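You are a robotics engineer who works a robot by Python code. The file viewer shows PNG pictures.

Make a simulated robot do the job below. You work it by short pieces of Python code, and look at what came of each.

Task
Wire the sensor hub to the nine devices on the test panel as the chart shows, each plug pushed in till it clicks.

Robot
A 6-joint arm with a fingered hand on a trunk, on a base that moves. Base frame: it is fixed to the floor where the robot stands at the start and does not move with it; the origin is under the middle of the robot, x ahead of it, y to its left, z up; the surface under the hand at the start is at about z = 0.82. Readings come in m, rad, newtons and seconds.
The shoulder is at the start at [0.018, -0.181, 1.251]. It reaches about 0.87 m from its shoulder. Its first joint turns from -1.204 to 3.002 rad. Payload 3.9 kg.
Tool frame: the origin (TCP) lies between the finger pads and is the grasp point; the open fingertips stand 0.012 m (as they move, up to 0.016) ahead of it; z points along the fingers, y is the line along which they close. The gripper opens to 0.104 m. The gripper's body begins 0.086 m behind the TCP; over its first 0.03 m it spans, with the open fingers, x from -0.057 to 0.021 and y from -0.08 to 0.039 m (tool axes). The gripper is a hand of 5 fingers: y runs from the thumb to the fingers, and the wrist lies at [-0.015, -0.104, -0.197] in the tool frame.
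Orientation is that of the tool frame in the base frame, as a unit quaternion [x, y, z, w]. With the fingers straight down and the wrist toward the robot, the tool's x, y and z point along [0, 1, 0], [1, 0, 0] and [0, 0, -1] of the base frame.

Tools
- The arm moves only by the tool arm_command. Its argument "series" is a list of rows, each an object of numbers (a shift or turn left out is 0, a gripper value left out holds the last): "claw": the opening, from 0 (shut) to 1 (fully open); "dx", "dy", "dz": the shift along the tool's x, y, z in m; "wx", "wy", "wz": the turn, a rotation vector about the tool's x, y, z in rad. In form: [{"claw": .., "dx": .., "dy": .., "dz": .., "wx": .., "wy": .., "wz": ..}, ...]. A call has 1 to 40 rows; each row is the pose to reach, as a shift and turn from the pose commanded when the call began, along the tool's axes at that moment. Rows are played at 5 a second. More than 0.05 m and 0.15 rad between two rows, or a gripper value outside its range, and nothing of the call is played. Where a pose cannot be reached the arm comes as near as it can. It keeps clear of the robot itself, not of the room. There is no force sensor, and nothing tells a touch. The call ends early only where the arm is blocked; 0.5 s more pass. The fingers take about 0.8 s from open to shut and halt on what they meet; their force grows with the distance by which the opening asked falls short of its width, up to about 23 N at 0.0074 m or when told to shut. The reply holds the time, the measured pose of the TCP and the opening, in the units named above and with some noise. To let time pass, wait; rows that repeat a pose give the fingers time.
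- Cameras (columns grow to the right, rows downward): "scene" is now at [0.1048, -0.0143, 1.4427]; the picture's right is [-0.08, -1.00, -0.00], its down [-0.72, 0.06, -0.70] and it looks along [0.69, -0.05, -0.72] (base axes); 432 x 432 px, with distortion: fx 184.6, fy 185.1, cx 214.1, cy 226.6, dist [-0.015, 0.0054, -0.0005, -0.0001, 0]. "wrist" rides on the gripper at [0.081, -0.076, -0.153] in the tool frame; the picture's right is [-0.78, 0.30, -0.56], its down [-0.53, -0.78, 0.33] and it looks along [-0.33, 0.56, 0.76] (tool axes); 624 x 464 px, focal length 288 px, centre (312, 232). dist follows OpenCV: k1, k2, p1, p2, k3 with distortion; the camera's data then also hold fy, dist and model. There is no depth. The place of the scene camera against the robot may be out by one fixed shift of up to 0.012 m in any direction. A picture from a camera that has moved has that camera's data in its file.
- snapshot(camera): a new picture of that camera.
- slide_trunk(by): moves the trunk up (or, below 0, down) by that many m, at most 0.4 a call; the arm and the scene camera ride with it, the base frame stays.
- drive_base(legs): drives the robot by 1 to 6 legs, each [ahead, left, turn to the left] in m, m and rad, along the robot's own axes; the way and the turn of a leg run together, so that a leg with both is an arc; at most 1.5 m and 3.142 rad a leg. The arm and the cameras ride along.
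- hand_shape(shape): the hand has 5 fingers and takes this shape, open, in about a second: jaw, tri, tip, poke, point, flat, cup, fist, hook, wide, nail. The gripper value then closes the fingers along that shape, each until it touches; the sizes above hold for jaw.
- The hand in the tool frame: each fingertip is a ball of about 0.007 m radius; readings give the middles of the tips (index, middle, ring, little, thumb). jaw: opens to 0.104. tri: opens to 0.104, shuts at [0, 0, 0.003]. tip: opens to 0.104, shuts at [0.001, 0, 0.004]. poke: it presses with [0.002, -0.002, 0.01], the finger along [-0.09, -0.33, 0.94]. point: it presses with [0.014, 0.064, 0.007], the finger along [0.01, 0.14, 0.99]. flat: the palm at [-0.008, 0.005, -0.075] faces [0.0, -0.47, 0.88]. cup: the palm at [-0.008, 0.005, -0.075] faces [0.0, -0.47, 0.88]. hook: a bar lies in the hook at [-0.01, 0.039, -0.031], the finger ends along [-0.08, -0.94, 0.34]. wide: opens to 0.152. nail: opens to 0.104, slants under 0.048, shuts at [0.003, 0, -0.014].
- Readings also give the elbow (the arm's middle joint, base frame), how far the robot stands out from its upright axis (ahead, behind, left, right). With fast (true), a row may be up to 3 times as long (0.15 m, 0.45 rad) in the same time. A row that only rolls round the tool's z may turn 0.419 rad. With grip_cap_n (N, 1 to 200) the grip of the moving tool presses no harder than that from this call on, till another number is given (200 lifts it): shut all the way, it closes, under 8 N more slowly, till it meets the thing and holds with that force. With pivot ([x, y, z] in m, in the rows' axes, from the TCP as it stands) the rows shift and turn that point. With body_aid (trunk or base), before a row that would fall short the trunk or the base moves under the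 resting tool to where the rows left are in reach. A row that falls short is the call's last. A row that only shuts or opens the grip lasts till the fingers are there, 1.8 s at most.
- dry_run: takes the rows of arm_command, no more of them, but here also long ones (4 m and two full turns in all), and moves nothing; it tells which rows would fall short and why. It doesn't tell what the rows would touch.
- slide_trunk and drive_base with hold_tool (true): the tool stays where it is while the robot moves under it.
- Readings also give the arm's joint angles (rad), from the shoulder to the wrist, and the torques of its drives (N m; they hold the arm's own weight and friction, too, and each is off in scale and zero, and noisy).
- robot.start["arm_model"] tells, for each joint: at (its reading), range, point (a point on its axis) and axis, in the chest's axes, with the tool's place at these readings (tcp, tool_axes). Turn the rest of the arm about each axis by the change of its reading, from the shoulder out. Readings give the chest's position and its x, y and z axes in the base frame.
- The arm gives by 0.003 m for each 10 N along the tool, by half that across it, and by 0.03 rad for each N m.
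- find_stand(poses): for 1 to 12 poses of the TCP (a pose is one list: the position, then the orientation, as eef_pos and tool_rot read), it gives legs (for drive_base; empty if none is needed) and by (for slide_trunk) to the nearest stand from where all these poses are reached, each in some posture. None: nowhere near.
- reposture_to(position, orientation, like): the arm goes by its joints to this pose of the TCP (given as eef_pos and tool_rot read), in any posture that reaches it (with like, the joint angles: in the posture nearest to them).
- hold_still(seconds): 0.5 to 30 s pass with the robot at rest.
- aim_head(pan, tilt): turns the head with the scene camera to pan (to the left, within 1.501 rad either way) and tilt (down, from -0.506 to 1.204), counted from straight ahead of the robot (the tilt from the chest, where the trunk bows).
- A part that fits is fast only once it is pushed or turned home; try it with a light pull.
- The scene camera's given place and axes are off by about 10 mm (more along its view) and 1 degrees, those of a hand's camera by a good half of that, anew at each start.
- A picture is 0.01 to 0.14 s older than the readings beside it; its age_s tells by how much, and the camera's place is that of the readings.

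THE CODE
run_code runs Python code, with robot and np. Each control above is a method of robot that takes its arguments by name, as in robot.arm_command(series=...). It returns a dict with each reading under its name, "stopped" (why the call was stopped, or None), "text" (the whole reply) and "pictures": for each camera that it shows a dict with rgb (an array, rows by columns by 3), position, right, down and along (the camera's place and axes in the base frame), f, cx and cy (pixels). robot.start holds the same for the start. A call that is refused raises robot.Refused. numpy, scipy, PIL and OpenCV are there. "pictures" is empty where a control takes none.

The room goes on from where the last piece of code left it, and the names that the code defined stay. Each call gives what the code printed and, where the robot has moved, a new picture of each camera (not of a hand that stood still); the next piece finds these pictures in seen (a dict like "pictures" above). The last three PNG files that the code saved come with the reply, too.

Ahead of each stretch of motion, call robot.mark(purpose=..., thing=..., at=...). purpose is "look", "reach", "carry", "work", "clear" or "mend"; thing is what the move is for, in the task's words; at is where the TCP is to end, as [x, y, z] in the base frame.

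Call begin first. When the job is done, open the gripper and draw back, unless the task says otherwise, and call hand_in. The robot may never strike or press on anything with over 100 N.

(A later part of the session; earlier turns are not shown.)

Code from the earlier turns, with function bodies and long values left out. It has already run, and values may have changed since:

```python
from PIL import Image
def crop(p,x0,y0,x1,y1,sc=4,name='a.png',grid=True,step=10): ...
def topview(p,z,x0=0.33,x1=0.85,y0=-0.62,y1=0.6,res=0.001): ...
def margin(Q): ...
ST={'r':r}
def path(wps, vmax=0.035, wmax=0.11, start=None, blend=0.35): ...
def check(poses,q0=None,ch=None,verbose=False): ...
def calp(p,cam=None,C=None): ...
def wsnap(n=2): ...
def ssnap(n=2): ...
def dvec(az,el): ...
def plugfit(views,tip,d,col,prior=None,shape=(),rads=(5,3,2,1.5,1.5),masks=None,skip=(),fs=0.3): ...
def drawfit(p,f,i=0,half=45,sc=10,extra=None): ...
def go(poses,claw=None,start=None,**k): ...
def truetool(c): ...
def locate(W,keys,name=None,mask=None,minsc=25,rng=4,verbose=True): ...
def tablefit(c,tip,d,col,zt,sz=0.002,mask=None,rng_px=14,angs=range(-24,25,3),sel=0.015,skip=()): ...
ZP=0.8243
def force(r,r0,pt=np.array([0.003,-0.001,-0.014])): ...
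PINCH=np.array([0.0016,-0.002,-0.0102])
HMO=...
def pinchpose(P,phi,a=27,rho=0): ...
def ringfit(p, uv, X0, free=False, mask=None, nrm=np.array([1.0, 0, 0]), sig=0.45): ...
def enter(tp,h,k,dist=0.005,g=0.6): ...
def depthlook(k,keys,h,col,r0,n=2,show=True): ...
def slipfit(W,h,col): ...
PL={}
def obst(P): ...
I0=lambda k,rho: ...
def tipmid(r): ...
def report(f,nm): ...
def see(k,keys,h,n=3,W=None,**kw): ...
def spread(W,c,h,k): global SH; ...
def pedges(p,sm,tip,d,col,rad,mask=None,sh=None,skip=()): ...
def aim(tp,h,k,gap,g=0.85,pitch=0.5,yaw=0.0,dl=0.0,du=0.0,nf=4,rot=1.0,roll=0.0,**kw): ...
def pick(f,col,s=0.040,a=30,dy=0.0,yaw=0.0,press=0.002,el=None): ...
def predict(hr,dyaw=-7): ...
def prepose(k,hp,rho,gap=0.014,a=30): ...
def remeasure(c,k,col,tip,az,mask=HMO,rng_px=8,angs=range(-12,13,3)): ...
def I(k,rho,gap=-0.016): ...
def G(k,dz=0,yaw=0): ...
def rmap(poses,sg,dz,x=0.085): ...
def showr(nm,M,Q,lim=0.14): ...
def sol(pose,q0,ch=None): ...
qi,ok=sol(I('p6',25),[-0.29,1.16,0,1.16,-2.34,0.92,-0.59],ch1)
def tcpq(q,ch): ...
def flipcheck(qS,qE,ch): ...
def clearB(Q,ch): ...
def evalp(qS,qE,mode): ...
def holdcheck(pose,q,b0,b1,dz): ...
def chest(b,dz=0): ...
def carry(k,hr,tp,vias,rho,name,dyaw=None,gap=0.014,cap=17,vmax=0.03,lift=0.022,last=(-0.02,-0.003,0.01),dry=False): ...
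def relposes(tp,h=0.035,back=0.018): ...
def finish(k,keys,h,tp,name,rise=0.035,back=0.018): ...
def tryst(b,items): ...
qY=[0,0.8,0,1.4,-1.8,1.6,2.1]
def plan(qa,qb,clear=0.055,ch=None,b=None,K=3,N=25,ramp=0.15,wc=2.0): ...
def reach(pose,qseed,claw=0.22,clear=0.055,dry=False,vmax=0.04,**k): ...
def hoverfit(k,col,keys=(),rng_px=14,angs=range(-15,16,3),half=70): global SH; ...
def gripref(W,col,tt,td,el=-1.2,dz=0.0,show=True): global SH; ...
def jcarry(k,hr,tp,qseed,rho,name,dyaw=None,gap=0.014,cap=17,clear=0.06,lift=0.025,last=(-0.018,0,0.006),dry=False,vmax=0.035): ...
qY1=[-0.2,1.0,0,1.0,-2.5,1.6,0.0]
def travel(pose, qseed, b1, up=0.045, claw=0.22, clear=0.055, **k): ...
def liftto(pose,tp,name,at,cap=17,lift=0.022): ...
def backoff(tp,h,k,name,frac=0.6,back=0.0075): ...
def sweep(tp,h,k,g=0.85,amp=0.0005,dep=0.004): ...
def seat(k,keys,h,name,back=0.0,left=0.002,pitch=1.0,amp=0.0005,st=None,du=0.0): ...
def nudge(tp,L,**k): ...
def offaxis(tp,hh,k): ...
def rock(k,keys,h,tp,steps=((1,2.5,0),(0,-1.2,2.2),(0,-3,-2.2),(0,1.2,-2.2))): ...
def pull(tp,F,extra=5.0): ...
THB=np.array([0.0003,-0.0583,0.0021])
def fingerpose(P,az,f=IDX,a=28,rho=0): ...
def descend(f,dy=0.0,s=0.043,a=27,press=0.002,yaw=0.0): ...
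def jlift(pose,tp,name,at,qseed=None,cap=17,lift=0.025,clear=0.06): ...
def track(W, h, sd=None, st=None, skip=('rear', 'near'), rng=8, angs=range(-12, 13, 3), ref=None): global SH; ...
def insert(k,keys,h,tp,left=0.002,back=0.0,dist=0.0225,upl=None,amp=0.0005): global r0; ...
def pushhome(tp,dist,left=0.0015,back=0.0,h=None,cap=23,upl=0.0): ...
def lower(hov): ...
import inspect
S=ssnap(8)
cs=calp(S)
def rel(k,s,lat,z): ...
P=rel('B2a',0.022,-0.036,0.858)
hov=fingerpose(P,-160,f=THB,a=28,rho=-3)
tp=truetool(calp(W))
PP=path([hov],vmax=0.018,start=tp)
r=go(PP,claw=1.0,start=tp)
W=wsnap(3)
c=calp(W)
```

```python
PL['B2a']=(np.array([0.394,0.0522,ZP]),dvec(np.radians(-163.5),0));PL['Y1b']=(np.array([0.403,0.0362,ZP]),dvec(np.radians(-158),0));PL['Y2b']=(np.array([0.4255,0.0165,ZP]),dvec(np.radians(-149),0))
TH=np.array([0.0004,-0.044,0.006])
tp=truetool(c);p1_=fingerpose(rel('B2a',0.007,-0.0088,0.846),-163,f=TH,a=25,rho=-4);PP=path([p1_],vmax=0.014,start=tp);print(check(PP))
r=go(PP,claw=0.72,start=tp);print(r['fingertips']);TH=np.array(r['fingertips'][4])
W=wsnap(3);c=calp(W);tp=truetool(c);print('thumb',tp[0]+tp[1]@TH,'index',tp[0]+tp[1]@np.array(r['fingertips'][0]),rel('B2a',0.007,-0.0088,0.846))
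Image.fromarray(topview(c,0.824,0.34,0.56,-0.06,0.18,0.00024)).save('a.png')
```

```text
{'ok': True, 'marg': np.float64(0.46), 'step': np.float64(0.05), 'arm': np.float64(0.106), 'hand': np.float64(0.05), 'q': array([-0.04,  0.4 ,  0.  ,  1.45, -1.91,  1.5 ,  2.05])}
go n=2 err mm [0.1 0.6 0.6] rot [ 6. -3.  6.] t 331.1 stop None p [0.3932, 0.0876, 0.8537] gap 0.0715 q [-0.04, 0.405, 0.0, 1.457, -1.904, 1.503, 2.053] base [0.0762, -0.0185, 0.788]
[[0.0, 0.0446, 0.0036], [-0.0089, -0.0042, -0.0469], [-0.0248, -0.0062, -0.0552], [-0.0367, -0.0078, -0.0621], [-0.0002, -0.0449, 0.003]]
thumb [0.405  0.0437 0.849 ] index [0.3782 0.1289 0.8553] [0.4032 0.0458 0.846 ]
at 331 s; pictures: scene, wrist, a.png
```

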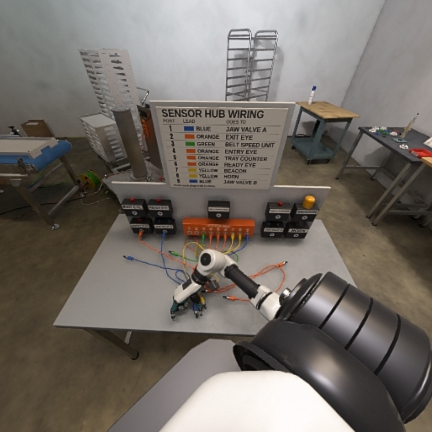

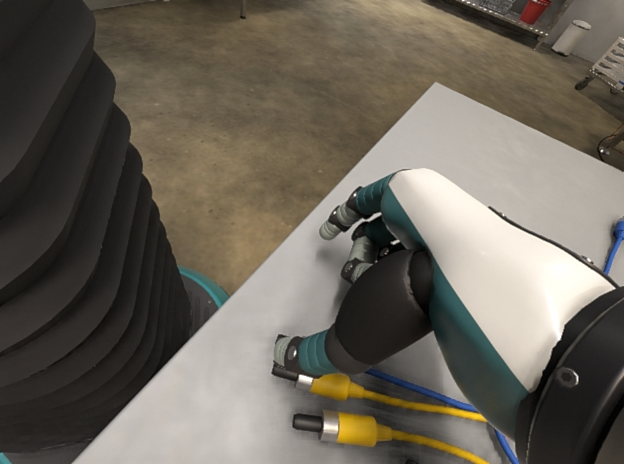

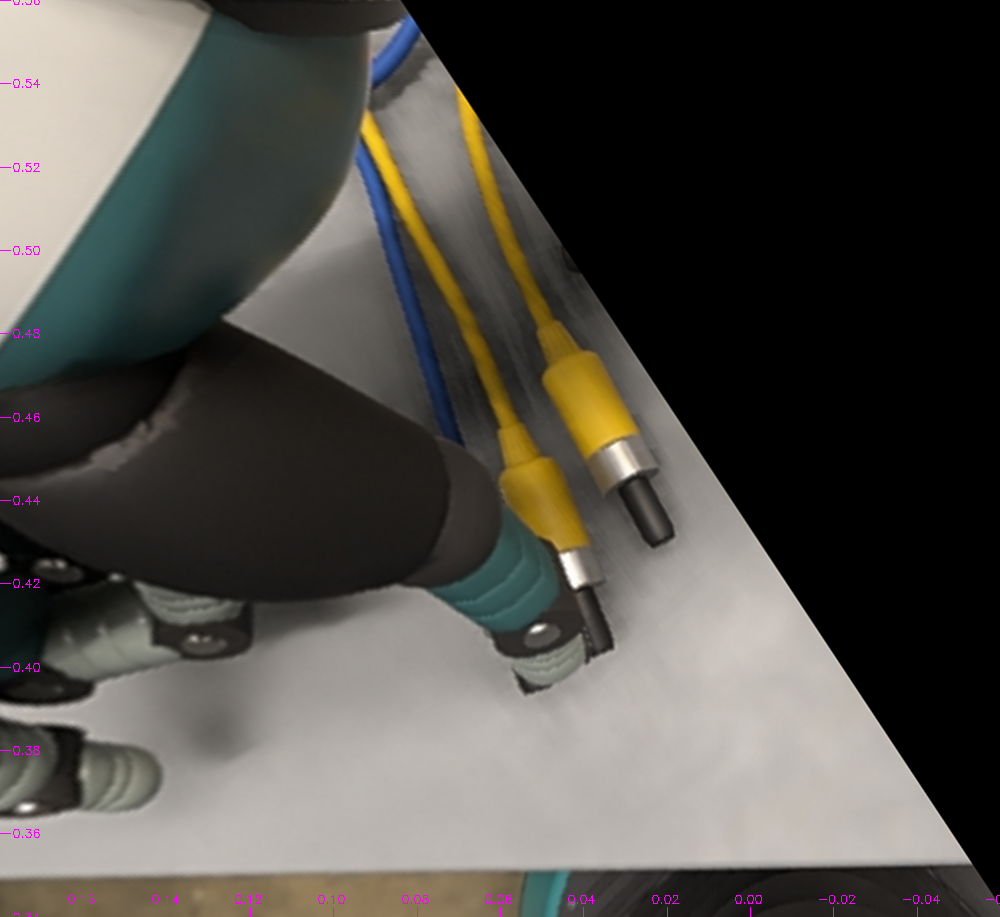

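```python
FP=lambda k,s,lat,z,az,f,rho=-4,a=25:fingerpose(rel(k,s,lat,z),az,f=f,a=a,rho=rho)
ra=ST['r']
PP=[FP('B2a',*x,-163,TH) for x in[(0.007,-0.0088,0.839),(0.007,-0.0088,0.832),(0.007,-0.0085,0.8275),(0.0075,-0.005,0.8262),(0.009,0.002,0.8262),(0.011,0.009,0.8262)]];print(check(PP))
robot.mark(purpose='work',thing='blue plug, parted from the yellow one',at=PP[-1][0].tolist())
r=go(PP,start=tp);print(r['fingertips'][4],force(r,ra)[0])
W=wsnap(3);c=calp(W);tp=truetool(c);print('thumb',tp[0]+tp[1]@TH)
S=ssnap(6);A=topview(c,0.824,0.34,0.54,-0.02,0.14,0.00024);B=topview(calp(S),0.824,0.34,0.54,-0.02,0.14,0.00024);Image.fromarray(np.hstack([A,B])).save('a.png')
```

```text
{'ok': True, 'marg': np.float64(0.52), 'step': np.float64(0.03), 'arm': np.float64(0.084), 'hand': np.float64(0.028), 'q': array([ 0.  ,  0.34,  0.  ,  1.36, -1.97,  1.48,  2.  ])}
go n=6 err mm [ 0.3  1.2 -2.7] rot [-7.  3. -5.] t 332.7 stop None p [0.3897, 0.1057, 0.8348] gap 0.0738 q [-0.002, 0.333, 0.0, 1.386, -1.99, 1.485, 2.023] base [0.0762, -0.0185, 0.788]
[0.002, -0.0481, 0.0028] [-1.3  4.2 -7.7]
thumb [0.4021 0.0628 0.8278]
at 334 s; pictures: scene, wrist, a.png
```

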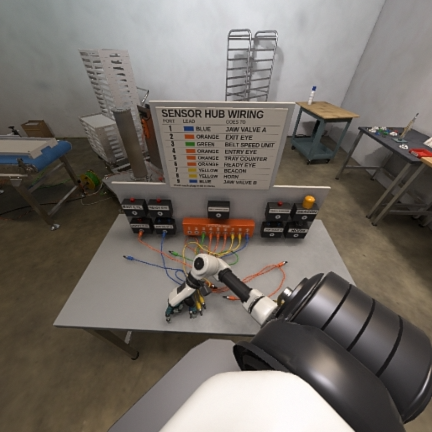

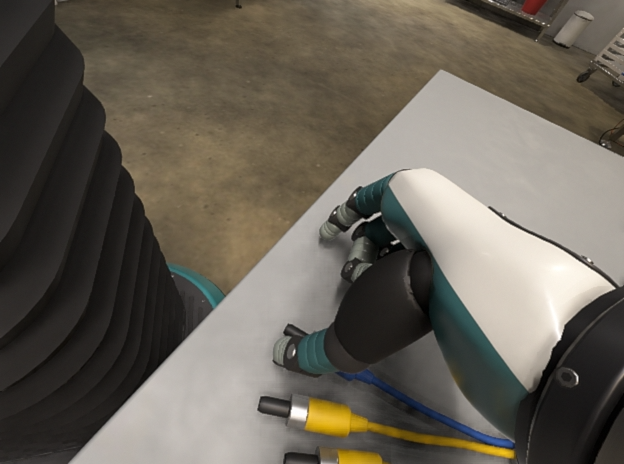

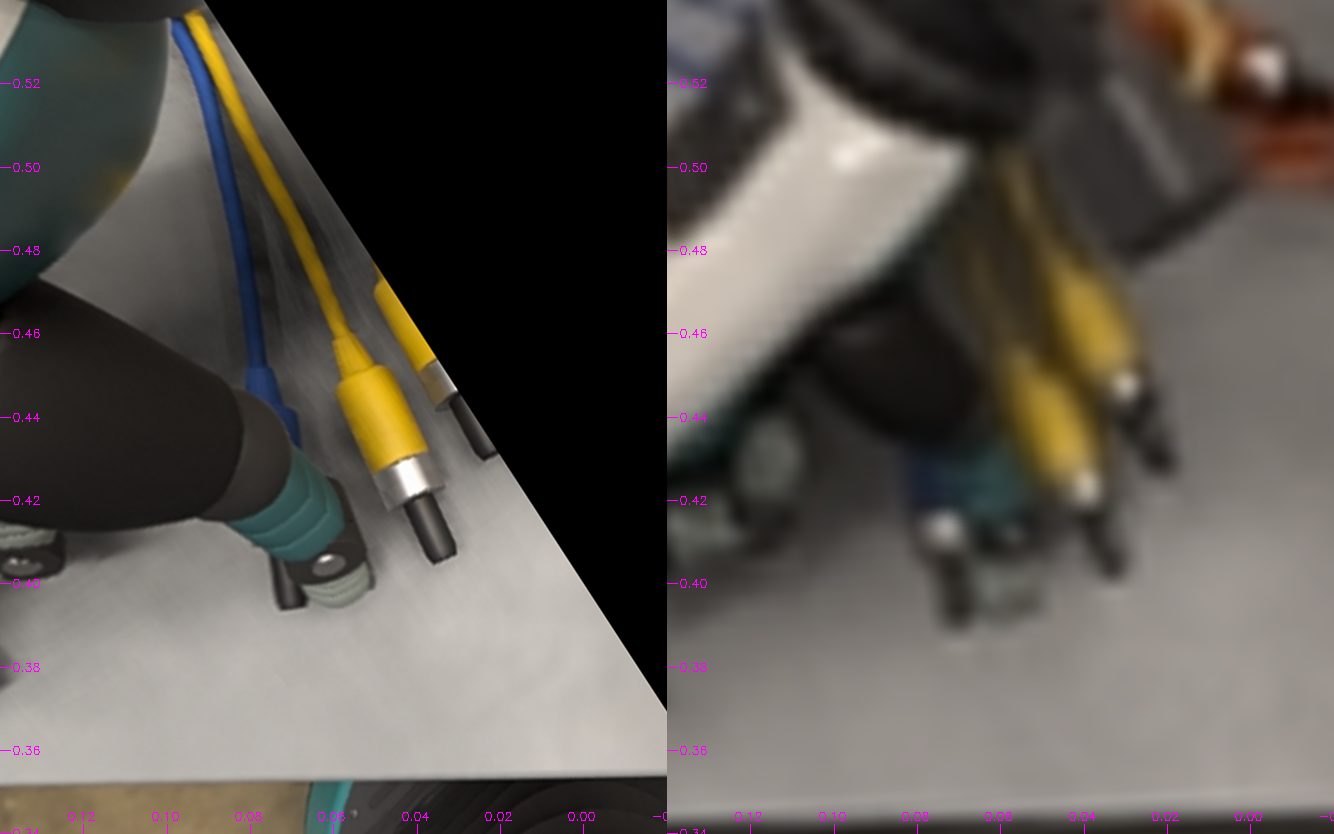

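```python
PP=[fingerpose(P,-163,f=TH,a=25,rho=-4) for P in[(0.402,0.064,0.8305),(0.403,0.072,0.8305),(0.412,0.071,0.8305),(0.423,0.072,0.8305),(0.431,0.079,0.8305),(0.433,0.087,0.8305),(0.433,0.094,0.8305),(0.433,0.092,0.836),(0.433,0.088,0.850)]];print(check(PP))
PL['B2a']=(np.array([0.393,0.107,ZP]),dvec(np.radians(-178),0));hov=G('B2a',0.03)
P2=path([hov],vmax=0.018,wmax=0.1,start=PP[-1])
r=go(PP+P2+[P2[-1]],claw=[0.72]*len(PP)+[0.22]*(len(P2)+1),start=tp);print(r['fingertips'][4],force(r,ra)[0])
W,c,f=hoverfit('B2a','blue')
S=ssnap(6);A=topview(c,0.824,0.34,0.54,0.0,0.18,0.00027);B=topview(calp(S),0.824,0.34,0.54,0.0,0.18,0.00027);Image.fromarray(np.hstack([A,B])).save('b.png')
```

```text
{'ok': True, 'marg': np.float64(0.47), 'step': np.float64(0.06), 'arm': np.float64(0.088), 'hand': np.float64(0.032), 'q': array([ 0.13,  0.34,  0.  ,  1.29, -1.98,  1.54,  2.03])}
go n=15 err mm [ 0.7 -1.   1.1] rot [ 7. -0. 10.] t 337.1 stop None p [0.4285, 0.1113, 0.8436] gap 0.0222 q [0.031, 0.396, 0.0, 1.332, -1.909, 1.389, 2.238] base [0.0762, -0.0185, 0.788]
[0.0024, -0.0194, -0.0151] [ 1.1 -0.9  0.4]
NO RINGS
plug [0.4055 0.1024 0.8237] z30 0.8243 [179.   -1.1] n 0 rms nan sc 44 | in tool mid [-22.2 -10.7   8.1] [0.853 0.058 0.518]
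at 337 s; pictures: scene, wrist, a.png, b.png
```

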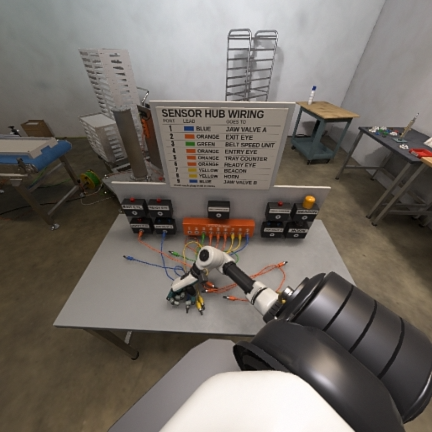

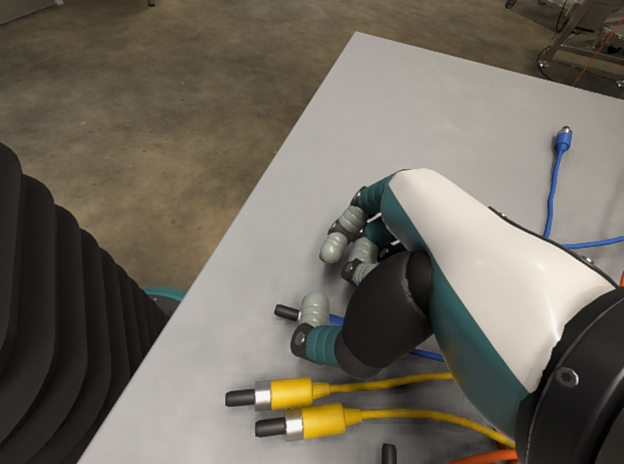

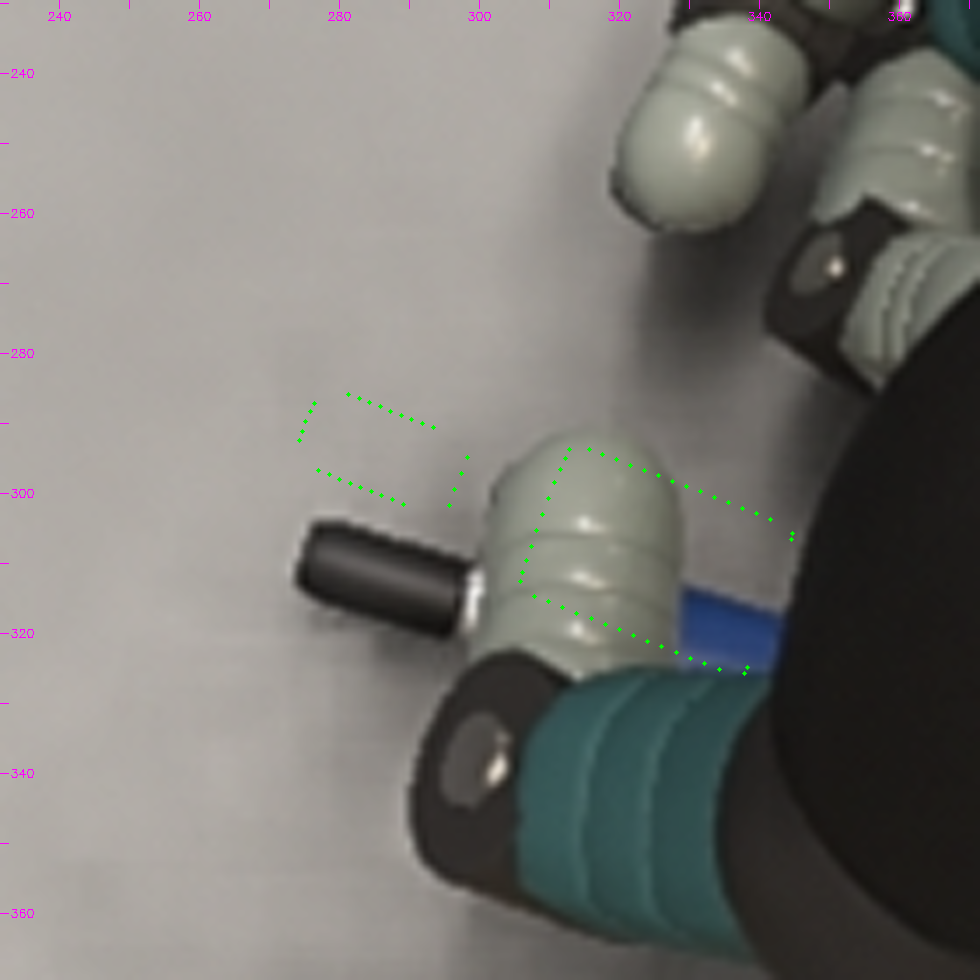

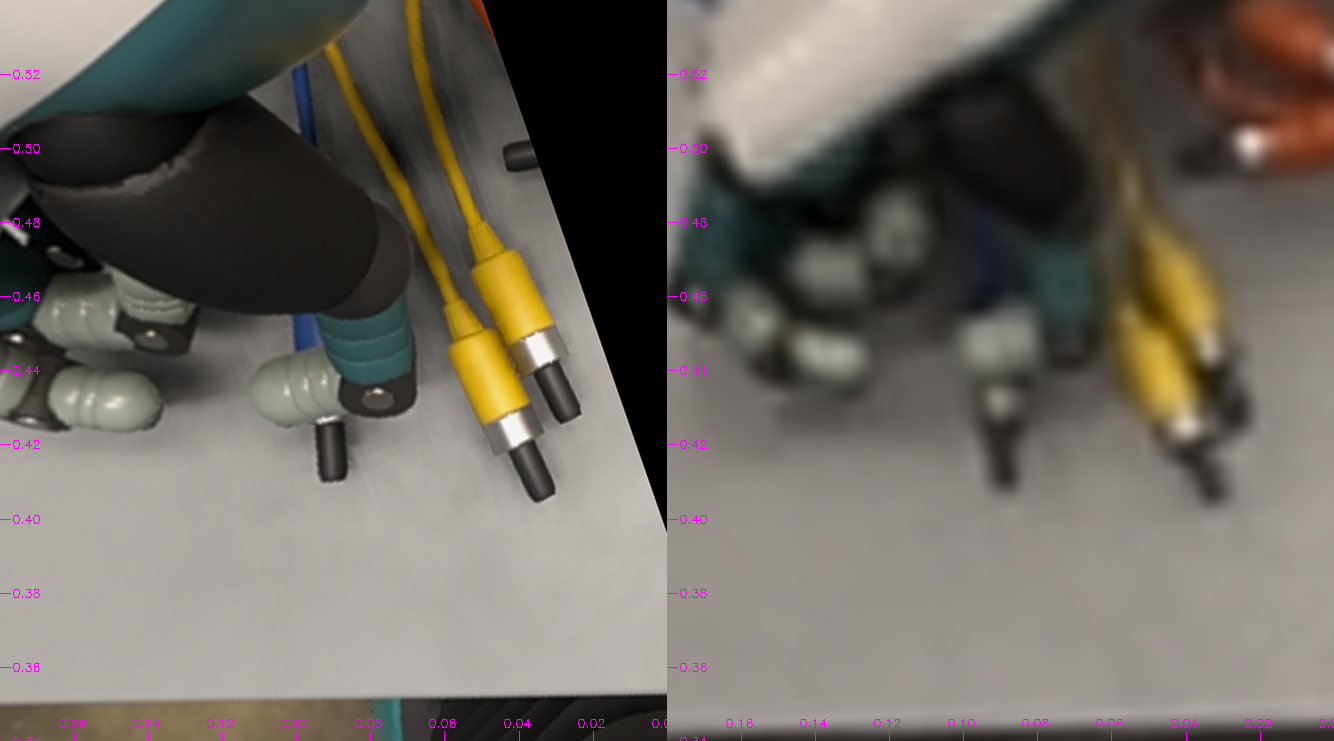

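```python
tp=truetool(c)
PP=[fingerpose(P,-176,f=TH,a=27,rho=-4) for P in[(0.440,0.073,0.856),(0.447,0.0725,0.852),(0.448,0.0725,0.848),(0.448,0.0725,0.839),(0.448,0.074,0.8315),(0.448,0.081,0.8305),(0.448,0.090,0.8305),(0.448,0.099,0.8305),(0.448,0.106,0.8305),(0.448,0.104,0.836),(0.448,0.100,0.850)]];print(check(PP))
PL['B2a']=(np.array([0.408,0.120,ZP]),dvec(np.radians(176),0));hov=G('B2a',0.03)
P2=path([hov],vmax=0.018,wmax=0.1,start=PP[-1])
print(tp[0],PP[0][0])
robot.mark(purpose='work',thing='blue plug, parted from the yellow one',at=PP[8][0].tolist())
r=go(PP+P2+[P2[-1]],claw=[0.72]*len(PP)+[0.22]*(len(P2)+1),start=tp);print(r['fingertips'][4],force(r,ra)[0])
W,c,f=hoverfit('B2a','blue')
S=ssnap(6);A=topview(c,0.824,0.34,0.54,0.0,0.18,0.00027);B=topview(calp(S),0.824,0.34,0.54,0.0,0.18,0.00027);Image.fromarray(np.hstack([A,B])).save('b.png')
```

```text
{'ok': True, 'marg': np.float64(0.62), 'step': np.float64(0.06), 'arm': np.float64(0.084), 'hand': np.float64(0.03), 'q': array([ 0.12,  0.36,  0.  ,  1.27, -1.92,  1.39,  2.17])}
[0.4279 0.1117 0.8427] [0.4381 0.1176 0.8619]
go n=14 err mm [-2.  -1.3 -1. ] rot [ 4. -1.  0.] t 340.6 stop None p [0.4463, 0.1208, 0.8457] gap 0.0251 q [0.037, 0.408, 0.0, 1.33, -1.901, 1.318, 2.32] base [0.0762, -0.0185, 0.788]
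[0.0022, -0.0207, -0.0148] [ 1.8 -0.9  1.2]
NO RINGS
plug [0.4112 0.1205 0.824 ] z30 0.8243 [172.6  -0.7] n 45 rms 0.16 sc 2257 | in tool mid [-13.8  -4.5  16. ] [0.858 0.059 0.511]
at 341 s; pictures: scene, wrist, a.png, b.png
```

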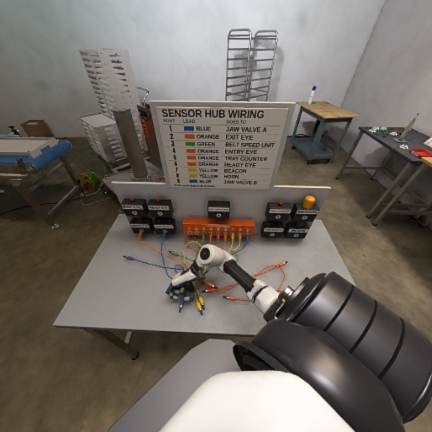

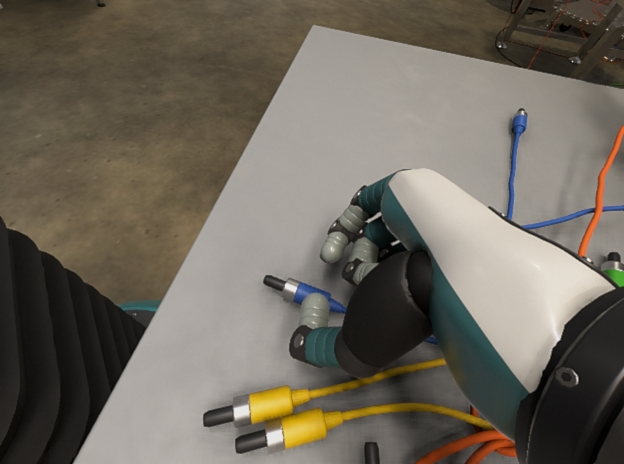

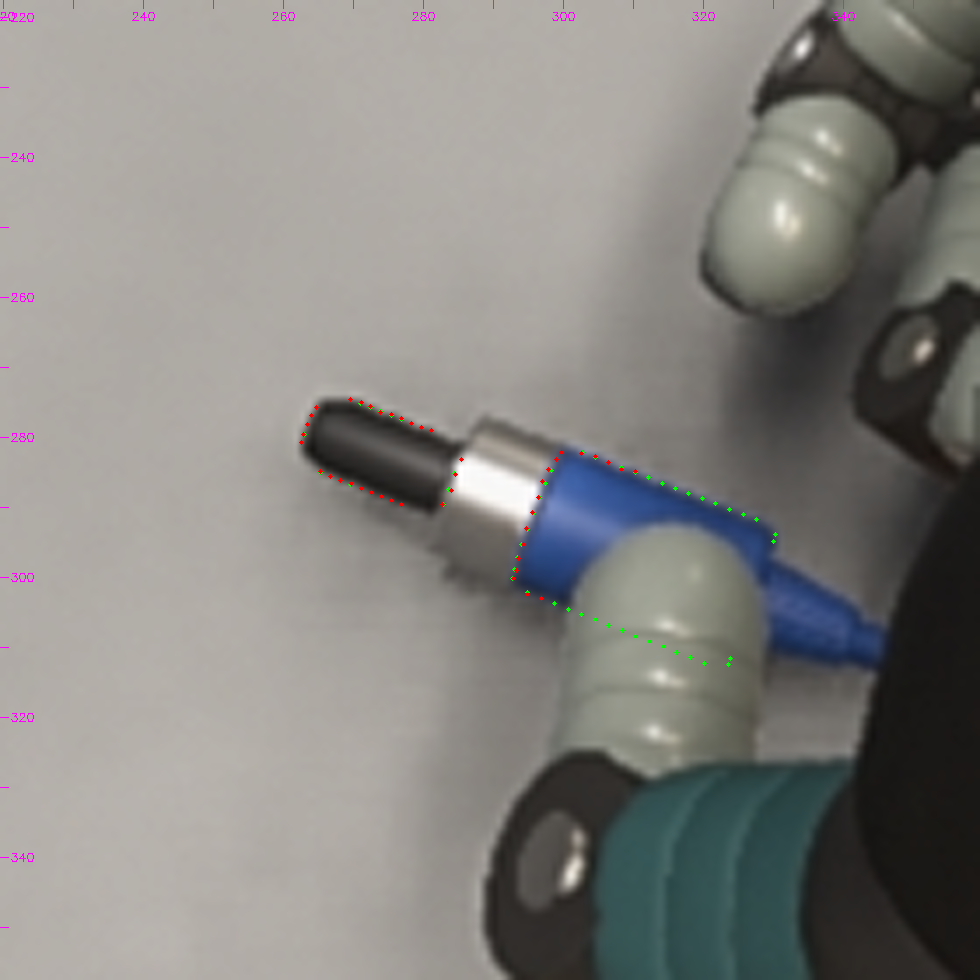

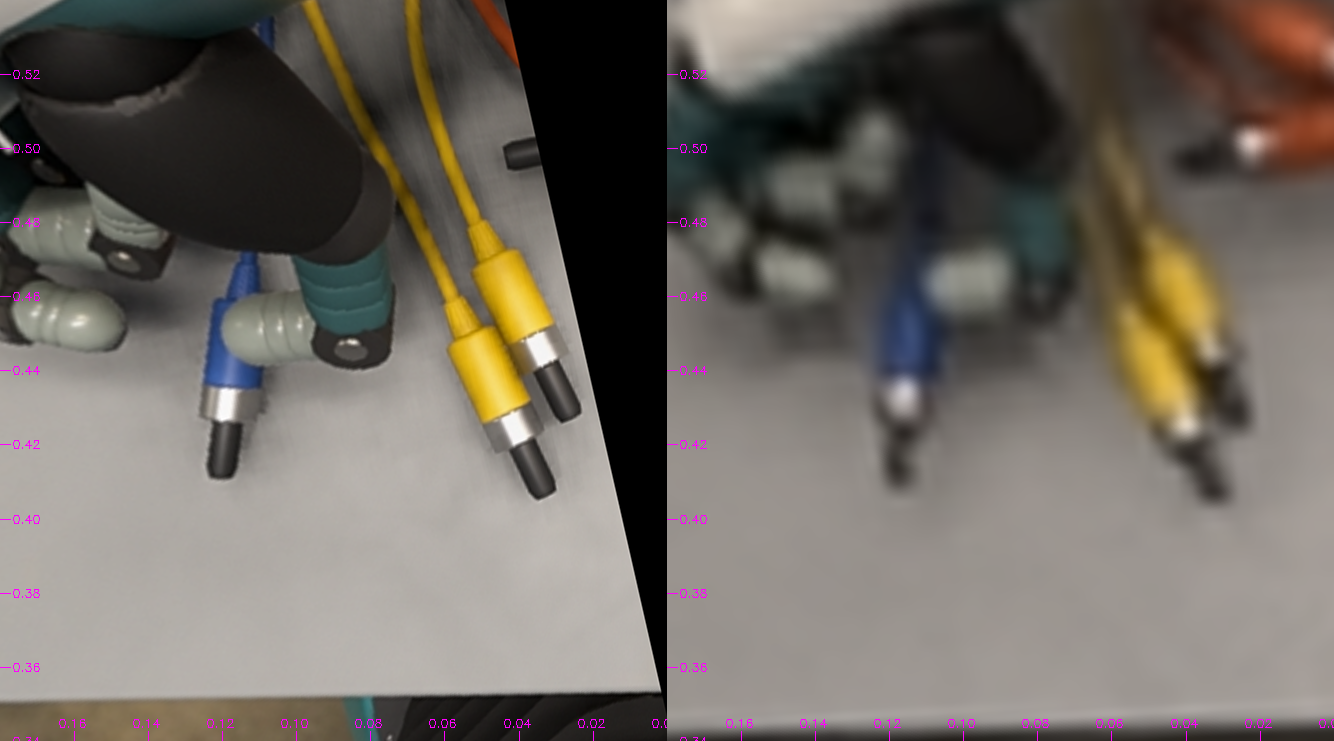

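```python
W=wsnap(4);c=calp(W)
for k,col,tip,az in[('B2a','blue',(0.411,0.1205),172.6),('Y1b','yellow',(0.406,0.034),-156),('Y2b','yellow',(0.427,0.026),-156)]:
    g=tablefit(c,np.array([*tip,ZP]),dvec(np.radians(az),0),col,ZP,0.01,mask=HMO if k=='B2a' else None,rng_px=5,angs=range(-6,7,3),skip=('rear',) if k=='B2a' else ());print(g['sd'][:3])
    if k!='B2a': remeasure(c,k,col,tip,az,mask=None)
```

```text
plug [0.4113 0.1203 0.8244] z30 0.8249 [172.4  -1. ] n 45 rms 0.16 sc 2264 | in tool mid [-13.5  -4.7  15.4] [0.855 0.061 0.515]
[0.1465 0.3074 0.7206]
plug [0.4062 0.0325 0.8225] z30 0.8216 [-153.7    1.8] n 70 rms 0.28 sc 2780 | in tool mid [-11.8 -71.1  20.6] [ 0.762 -0.506  0.405]
[0.0464 0.0347 0.2948]
plug [0.4063 0.0326 0.8234] z30 0.8229 [-153.8    0.9] n 70 rms 0.31 sc 2780 | in tool mid [-11.3 -71.1  19.3] [ 0.756 -0.504  0.418]
plug [0.427  0.0257 0.8224] z30 0.8219 [-153.7    0.9] n 65 rms 0.36 sc 2629 | in tool mid [-30.  -76.5   9.6] [ 0.755 -0.506  0.418]
[0.0355 0.0294 0.3434]
plug [0.4271 0.0257 0.8235] z30 0.8231 [-153.6    0.7] n 65 rms 0.33 sc 2629 | in tool mid [-29.4 -76.4   8.4] [ 0.752 -0.507  0.422]
at 341 s; pictures: none, as the robot has not moved
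```

```python
robot.mark(purpose='reach',thing='blue lead from port 9',at=[0.447,0.115,0.816])
hr,tp=pick(f,'blue',a=30,yaw=1,s=0.041,press=0.0015)
Image.fromarray(drawfit(hr['cW'],hr,0,55,9)).save('a.png')
```

```text
go n=6 err mm [-1.9  1.  -0.5] rot [-1. -1.  2.] t 341.9 stop None p [0.4503, 0.1166, 0.8137] gap 0.0233 q [0.037, 0.387, 0.0, 1.225, -1.892, 1.25, 2.244] base [0.0762, -0.0185, 0.788]
  tips [0.0036, 0.0187, -0.0129] [0.0018, -0.0201, -0.0151] tq [7.14, 5.34, -0.28, 4.55, 0.56, -0.16, -0.02]
  F [-1.4  1.1 -5.6]
closed gap 0.0097 [0.003, 0.0114, -0.0134] [0.0032, -0.0141, -0.0155]
in hand tip [37.9 -3.4  9.7] mid [ 5.3 -2.3 -9.8] yaw -1.7 tilt 30.9 n 52 rms 0.19 sd 0.76
ref tip [37.7 -3.  10.5] s 42.5 axis-tips [-1.9 -0.3  3.2] yaw -1.9 tilt 30.8 n 52 rms 0.19 sd [0.12 0.18 0.34]
  shape {'s1': 16.67, 's2': 25.13, 'rb': 7.34, 'rp': 3.95}
at 343 s; pictures: scene, wrist, a.png
```

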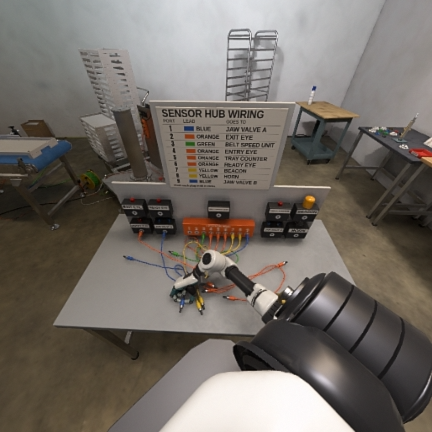

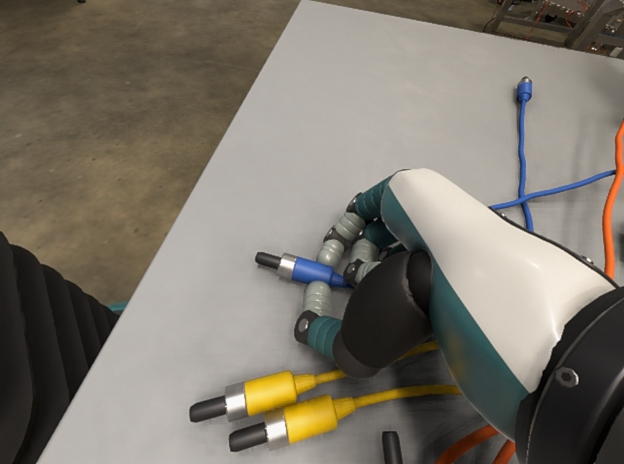

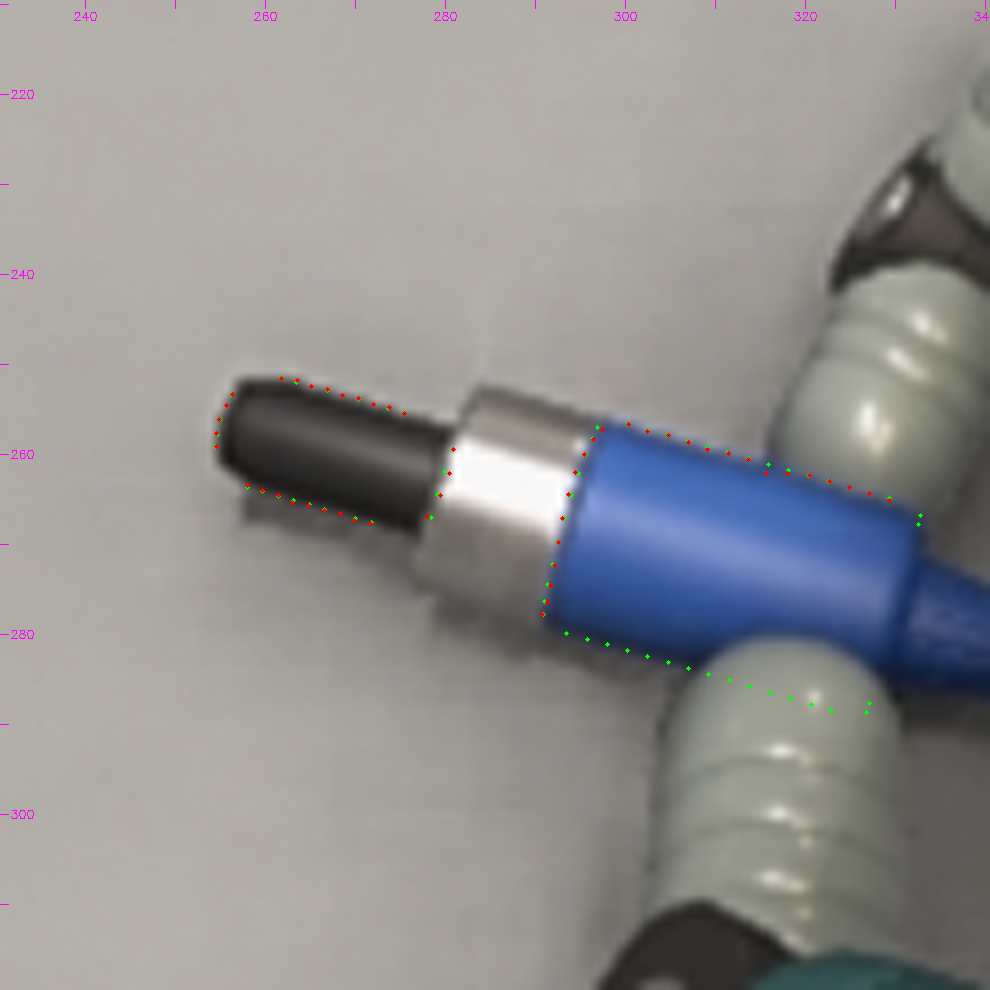

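```python
q=np.array(ST['r']['joint angles'])
for P,az in(([0.53,-0.08,0.915],-110),([0.55,-0.12,0.915],-95),([0.56,-0.15,0.91],-90)):
    qq,ok=sol(pinchpose(P,az,30,0),(q+np.array(qY1))/2);print(ok,qq.round(2),margin(qq))
rb=ST['r']
r=jlift(pinchpose([0.55,-0.12,0.915],-95,30,0),tp,'blue lead from port 9 to jaw valve B',[0.55,-0.12,0.905],qseed=(q+np.array(qY1))/2)
print(force(r,rb)[0])
S=ssnap(4);Image.fromarray(topview(calp(S),0.822,0.3,0.85,-0.55,0.55,0.001)).save('a.png')
```

```text
False [ 0.32  0.62  0.    1.1  -2.29  2.01  1.13] 0.0
False [ 0.3   0.66  0.    1.15 -2.48  2.01  0.81] 0.0
False [ 0.26  0.71  0.    1.17 -2.52  2.01  0.68] 0.0
Traceback (most recent call last):
  File "code193", line 6, in <module>
    r=jlift(pinchpose([0.55,-0.12,0.915],-95,30,0),tp,'blue lead from port 9 to jaw valve B',[0.55,-0.12,0.905],qseed=(q+np.array(qY1))/2)
  File "code165", line 2, in jlift
    q=np.array(ST['r']['joint angles']);c0=tcpq(q,chestnow());qa=sol((c0[0]+[0,0,lift],c0[1]),q)[0];qe,ok=sol(pose,q if qseed is None else qseed);assert ok
                                                                                                                                                         ^^
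AssertionError
at 343 s; pictures: none, as the robot has not moved
```

```python
PP=jcarry('jvb',hr,tp,qi,20,'blue',dry=True,clear=0.075)
for p,R in PP: print((p+R@PINCH).round(3),round(np.degrees(np.arctan2(*(R@hr['d'])[[1,0]]))),round(np.degrees((R@hr['d'])[2])))
```

```text
plan: short 0.001 len 0.52 z 0.842..0.913
29 {'ok': True, 'marg': np.float64(0.39), 'step': np.float64(0.12), 'arm': np.float64(0.078), 'hand': np.float64(0.036), 'q': array([-0.32,  1.15,  0.  ,  1.24, -2.47,  1.02, -0.51])}
[0.451 0.116 0.841] 175 -1
[0.461 0.102 0.869] 180 -3
[0.474 0.082 0.886] -174 -6
[0.488 0.063 0.899] -169 -11
[0.501 0.046 0.91 ] -163 -15
[0.514 0.031 0.917] -157 -20
[0.527 0.015 0.92 ] -151 -24
[0.54 0.   0.92] -144 -28
[ 0.553 -0.015  0.92 ] -137 -31
[ 0.565 -0.03   0.92 ] -128 -33
[ 0.575 -0.045  0.919] -119 -34
[ 0.585 -0.06   0.919] -110 -34
[ 0.594 -0.075  0.92 ] -101 -34
[ 0.602 -0.09   0.921] -93 -33
[ 0.609 -0.105  0.922] -84 -31
[ 0.615 -0.121  0.922] -77 -29
[ 0.621 -0.136  0.922] -70 -27
[ 0.626 -0.151  0.922] -63 -24
[ 0.633 -0.167  0.921] -56 -22
[ 0.641 -0.181  0.918] -49 -20
[ 0.651 -0.196  0.914] -43 -17
[ 0.663 -0.21   0.908] -36 -15
[ 0.674 -0.226  0.901] -30 -12
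[ 0.684 -0.241  0.894] -23 -9
[ 0.692 -0.255  0.887] -17 -6
[ 0.701 -0.267  0.881] -10 -3
[ 0.712 -0.278  0.875] -4 -1
[ 0.73  -0.284  0.869] -1 0
[ 0.738 -0.282  0.866] -2 0
at 343 s; pictures: none, as the robot has not moved
```

```python
rb=ST['r'];robot.mark(purpose='carry',thing='blue lead from port 9 to jaw valve B',at=PP[-1][0].tolist())
r=go(PP[:19],claw=0.0,start=tp,grip_cap_n=17);print(force(r,rb)[0])
W=wsnap(2);h=track(W,predict(hr,-3),st=0.001)
S=ssnap(4);Image.fromarray(topview(calp(S),0.822,0.3,0.85,-0.55,0.55,0.001)).save('a.png')
```

```text
go n=19 err mm [ 1.7  1.1 -0.9] rot [ 2. -8. -5.] t 347.6 stop None p [0.6338, -0.1658, 0.9115] gap 0.0078 q [-0.202, 1.157, 0.0, 1.511, -1.969, 1.52, 0.442] base [0.0762, -0.0185, 0.788]
[ 0.7 -4.2 12. ]
track tip [40.2 -3.8  5.2] s 41.4 axis-tips [-1.5 -1.   3.7] yaw -1.8 tilt 22.0 n 52 rms 0.15 sd [0.14 0.16 0.3 ]
   tip off ref plane: free -6.7 used -5.9 (tip edges 5)
at 348 s; pictures: scene, wrist, a.png
```

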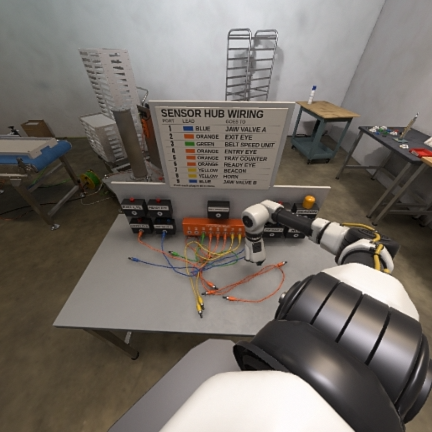

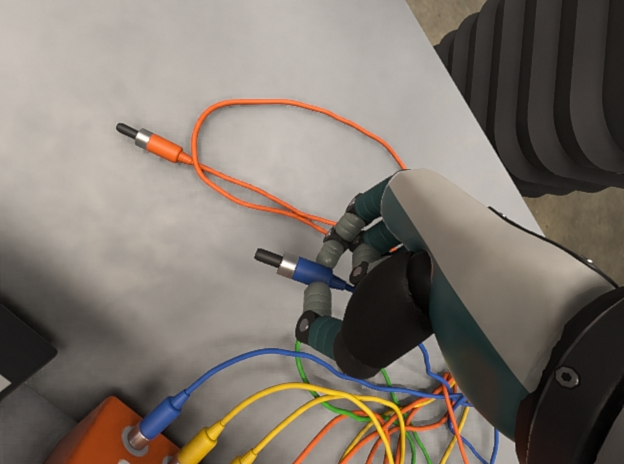

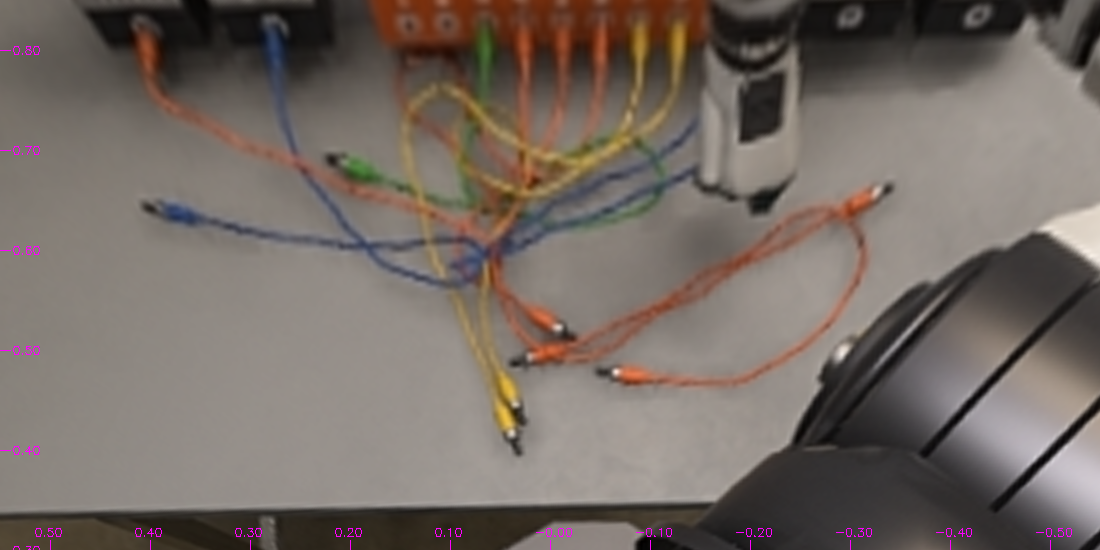

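```python
c=locate(W,['jvb','horn'],mask=HMO);tp=truetool(c)
KEYS=['jvb','tray','horn','beacon']
hp=jcarry('jvb',h,tp,qi,20,'blue lead from port 9 to jaw valve B',lift=0,gap=0.016)
W,c,h,tp=see('jvb',KEYS,hp,st=0.001)
S=ssnap(4);Image.fromarray(topview(calp(S),0.822,0.3,0.85,-0.55,0.55,0.001)).save('b.png')
```

```text
NO RINGS
plan: short 0.001 len 0.17 z 0.862..0.915
12 {'ok': True, 'marg': np.float64(0.53), 'step': np.float64(0.2), 'arm': np.float64(0.065), 'hand': np.float64(0.02), 'q': array([-0.26,  1.15,  0.  ,  1.16, -2.34,  1.08, -0.74])}
go n=12 err mm [-2.8 -0.8 -0.9] rot [-3. -0.  5.] t 351.1 stop None p [0.7412, -0.2811, 0.857] gap 0.0079 q [-0.271, 1.162, 0.0, 1.182, -2.335, 1.087, -0.726] base [0.0762, -0.0185, 0.788]
[0.0028, 0.0098, -0.0141] [0.0039, -0.0139, -0.0148]
track tip [38.3  4.7  8.2] s 42.0 axis-tips [-1.7 -0.8  3.7] yaw 10.4 tilt 27.4 n 47 rms 0.22 sd [0.43 0.34 0.58]
   tip off ref plane: free -9.1 used -2.3 (tip edges 5)
rings {'tray': 0.0, 'jvb': 0.01} e [ 0.4 -1.8  0.5  1.2  0.6  0.1] sd z 0.7
tip vs jvb: gap 13.2 left -10.8 up -7.1 | axis yaw -11.7 pitch -9.3
at 351 s; pictures: scene, wrist, a.png, b.png
```

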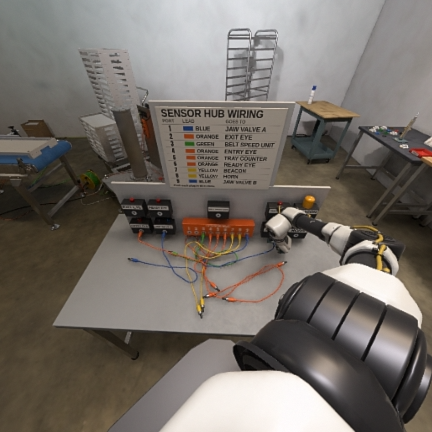

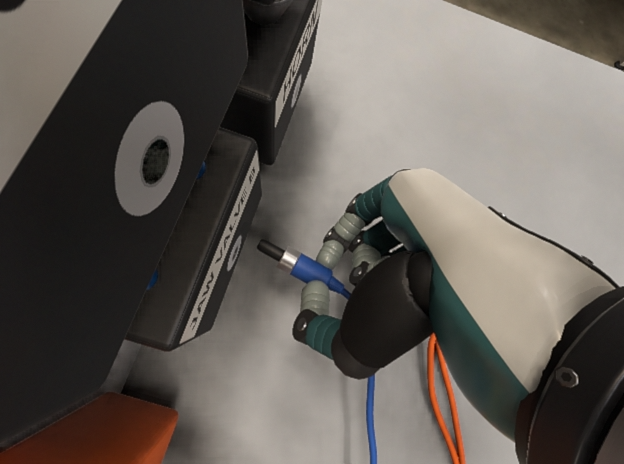

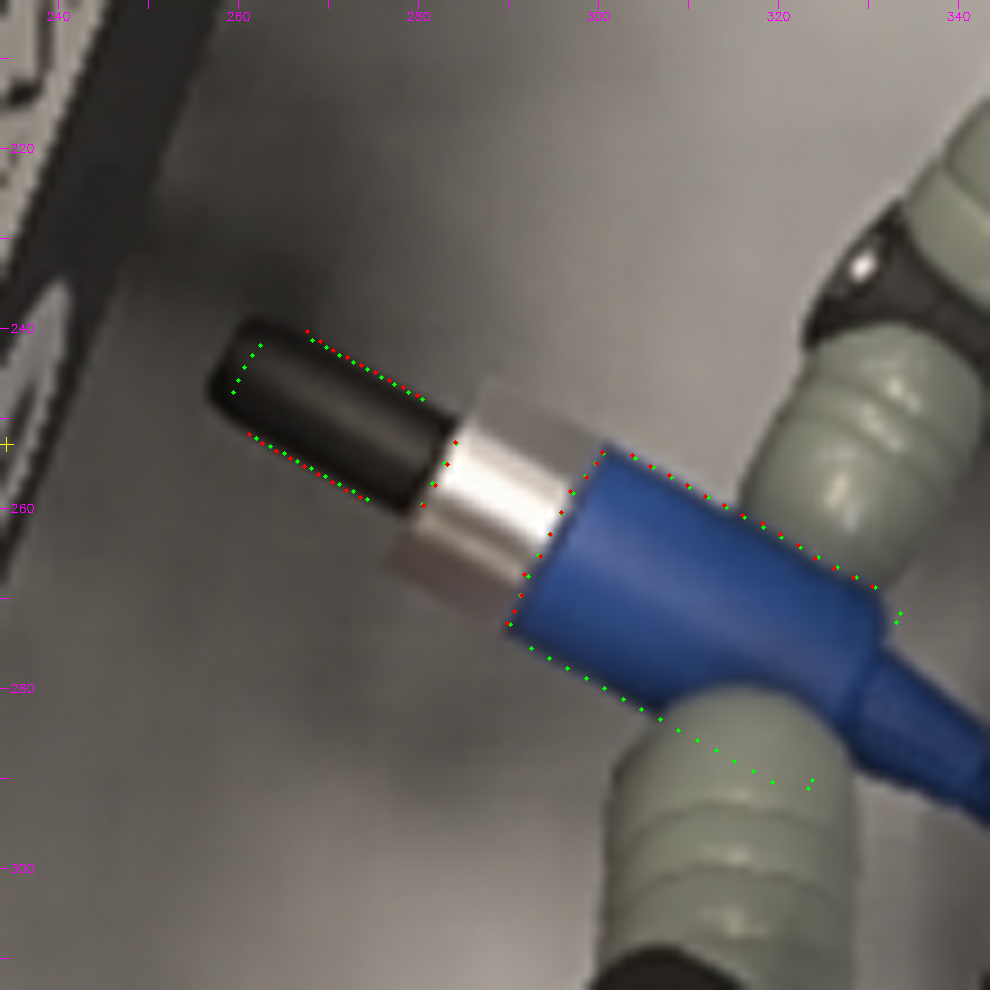

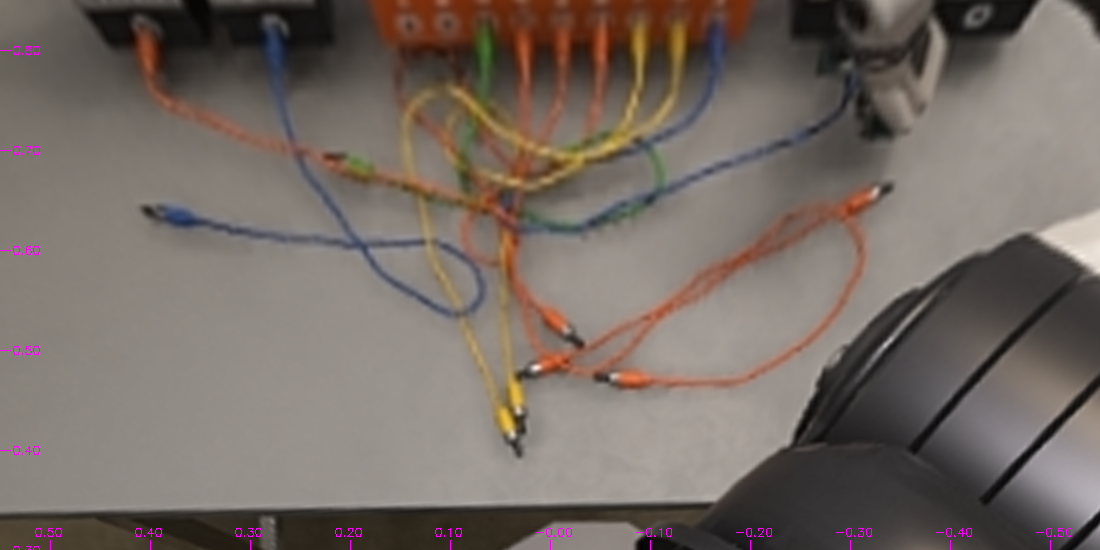

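```python
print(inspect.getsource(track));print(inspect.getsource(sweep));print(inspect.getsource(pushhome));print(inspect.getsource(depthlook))
W,c,h2,tp=see('jvb',KEYS,h,n=4,st=0.004)
```

```text
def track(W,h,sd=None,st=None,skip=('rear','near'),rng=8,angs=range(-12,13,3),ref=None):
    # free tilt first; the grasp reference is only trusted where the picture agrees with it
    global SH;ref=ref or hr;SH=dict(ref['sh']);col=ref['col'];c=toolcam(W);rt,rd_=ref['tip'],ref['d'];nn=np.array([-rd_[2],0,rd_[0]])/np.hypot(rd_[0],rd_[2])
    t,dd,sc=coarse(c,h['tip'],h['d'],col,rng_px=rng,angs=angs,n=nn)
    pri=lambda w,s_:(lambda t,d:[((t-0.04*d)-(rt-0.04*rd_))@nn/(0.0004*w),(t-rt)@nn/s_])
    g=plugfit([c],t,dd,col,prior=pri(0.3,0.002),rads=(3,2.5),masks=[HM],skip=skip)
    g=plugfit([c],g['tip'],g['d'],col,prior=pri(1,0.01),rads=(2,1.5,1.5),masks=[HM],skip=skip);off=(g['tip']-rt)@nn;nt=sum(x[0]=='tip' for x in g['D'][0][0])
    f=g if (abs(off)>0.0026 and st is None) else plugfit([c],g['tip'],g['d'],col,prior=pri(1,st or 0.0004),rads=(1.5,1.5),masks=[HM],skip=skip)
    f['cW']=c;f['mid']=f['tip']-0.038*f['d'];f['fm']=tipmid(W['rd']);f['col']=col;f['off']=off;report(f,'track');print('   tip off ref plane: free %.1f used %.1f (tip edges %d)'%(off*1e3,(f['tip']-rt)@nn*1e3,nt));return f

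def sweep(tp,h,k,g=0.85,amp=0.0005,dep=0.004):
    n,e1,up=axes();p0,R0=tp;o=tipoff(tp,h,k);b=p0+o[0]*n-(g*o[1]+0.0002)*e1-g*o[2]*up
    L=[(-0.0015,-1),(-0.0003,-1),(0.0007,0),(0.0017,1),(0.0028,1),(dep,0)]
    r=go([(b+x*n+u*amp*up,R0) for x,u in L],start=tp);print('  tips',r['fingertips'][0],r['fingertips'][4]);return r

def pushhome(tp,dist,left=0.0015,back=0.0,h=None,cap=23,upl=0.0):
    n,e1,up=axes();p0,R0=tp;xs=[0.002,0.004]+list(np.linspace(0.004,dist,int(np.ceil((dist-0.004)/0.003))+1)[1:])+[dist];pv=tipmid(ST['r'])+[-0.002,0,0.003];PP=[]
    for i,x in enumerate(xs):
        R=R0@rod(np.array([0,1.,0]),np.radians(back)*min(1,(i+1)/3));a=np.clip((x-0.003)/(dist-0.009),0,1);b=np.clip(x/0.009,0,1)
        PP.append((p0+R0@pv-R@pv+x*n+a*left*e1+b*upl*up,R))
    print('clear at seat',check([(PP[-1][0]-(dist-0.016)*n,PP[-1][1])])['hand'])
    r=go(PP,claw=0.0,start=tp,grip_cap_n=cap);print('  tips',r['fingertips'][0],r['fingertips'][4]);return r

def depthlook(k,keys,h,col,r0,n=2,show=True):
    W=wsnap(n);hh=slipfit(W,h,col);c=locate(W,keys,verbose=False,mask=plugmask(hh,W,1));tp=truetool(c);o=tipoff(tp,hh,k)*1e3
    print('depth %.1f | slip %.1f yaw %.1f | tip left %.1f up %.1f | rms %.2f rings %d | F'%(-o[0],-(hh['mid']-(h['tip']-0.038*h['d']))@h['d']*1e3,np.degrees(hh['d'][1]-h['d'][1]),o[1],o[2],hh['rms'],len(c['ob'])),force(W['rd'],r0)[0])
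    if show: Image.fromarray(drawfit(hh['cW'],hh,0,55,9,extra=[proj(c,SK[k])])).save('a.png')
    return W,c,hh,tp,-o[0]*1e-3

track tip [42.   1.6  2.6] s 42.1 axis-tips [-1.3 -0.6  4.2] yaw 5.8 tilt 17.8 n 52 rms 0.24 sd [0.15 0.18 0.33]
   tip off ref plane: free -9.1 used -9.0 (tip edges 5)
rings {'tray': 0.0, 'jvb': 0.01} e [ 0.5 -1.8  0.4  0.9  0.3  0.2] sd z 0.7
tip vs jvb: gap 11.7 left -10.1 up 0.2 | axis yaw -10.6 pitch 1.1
at 351 s; pictures: a.png
```

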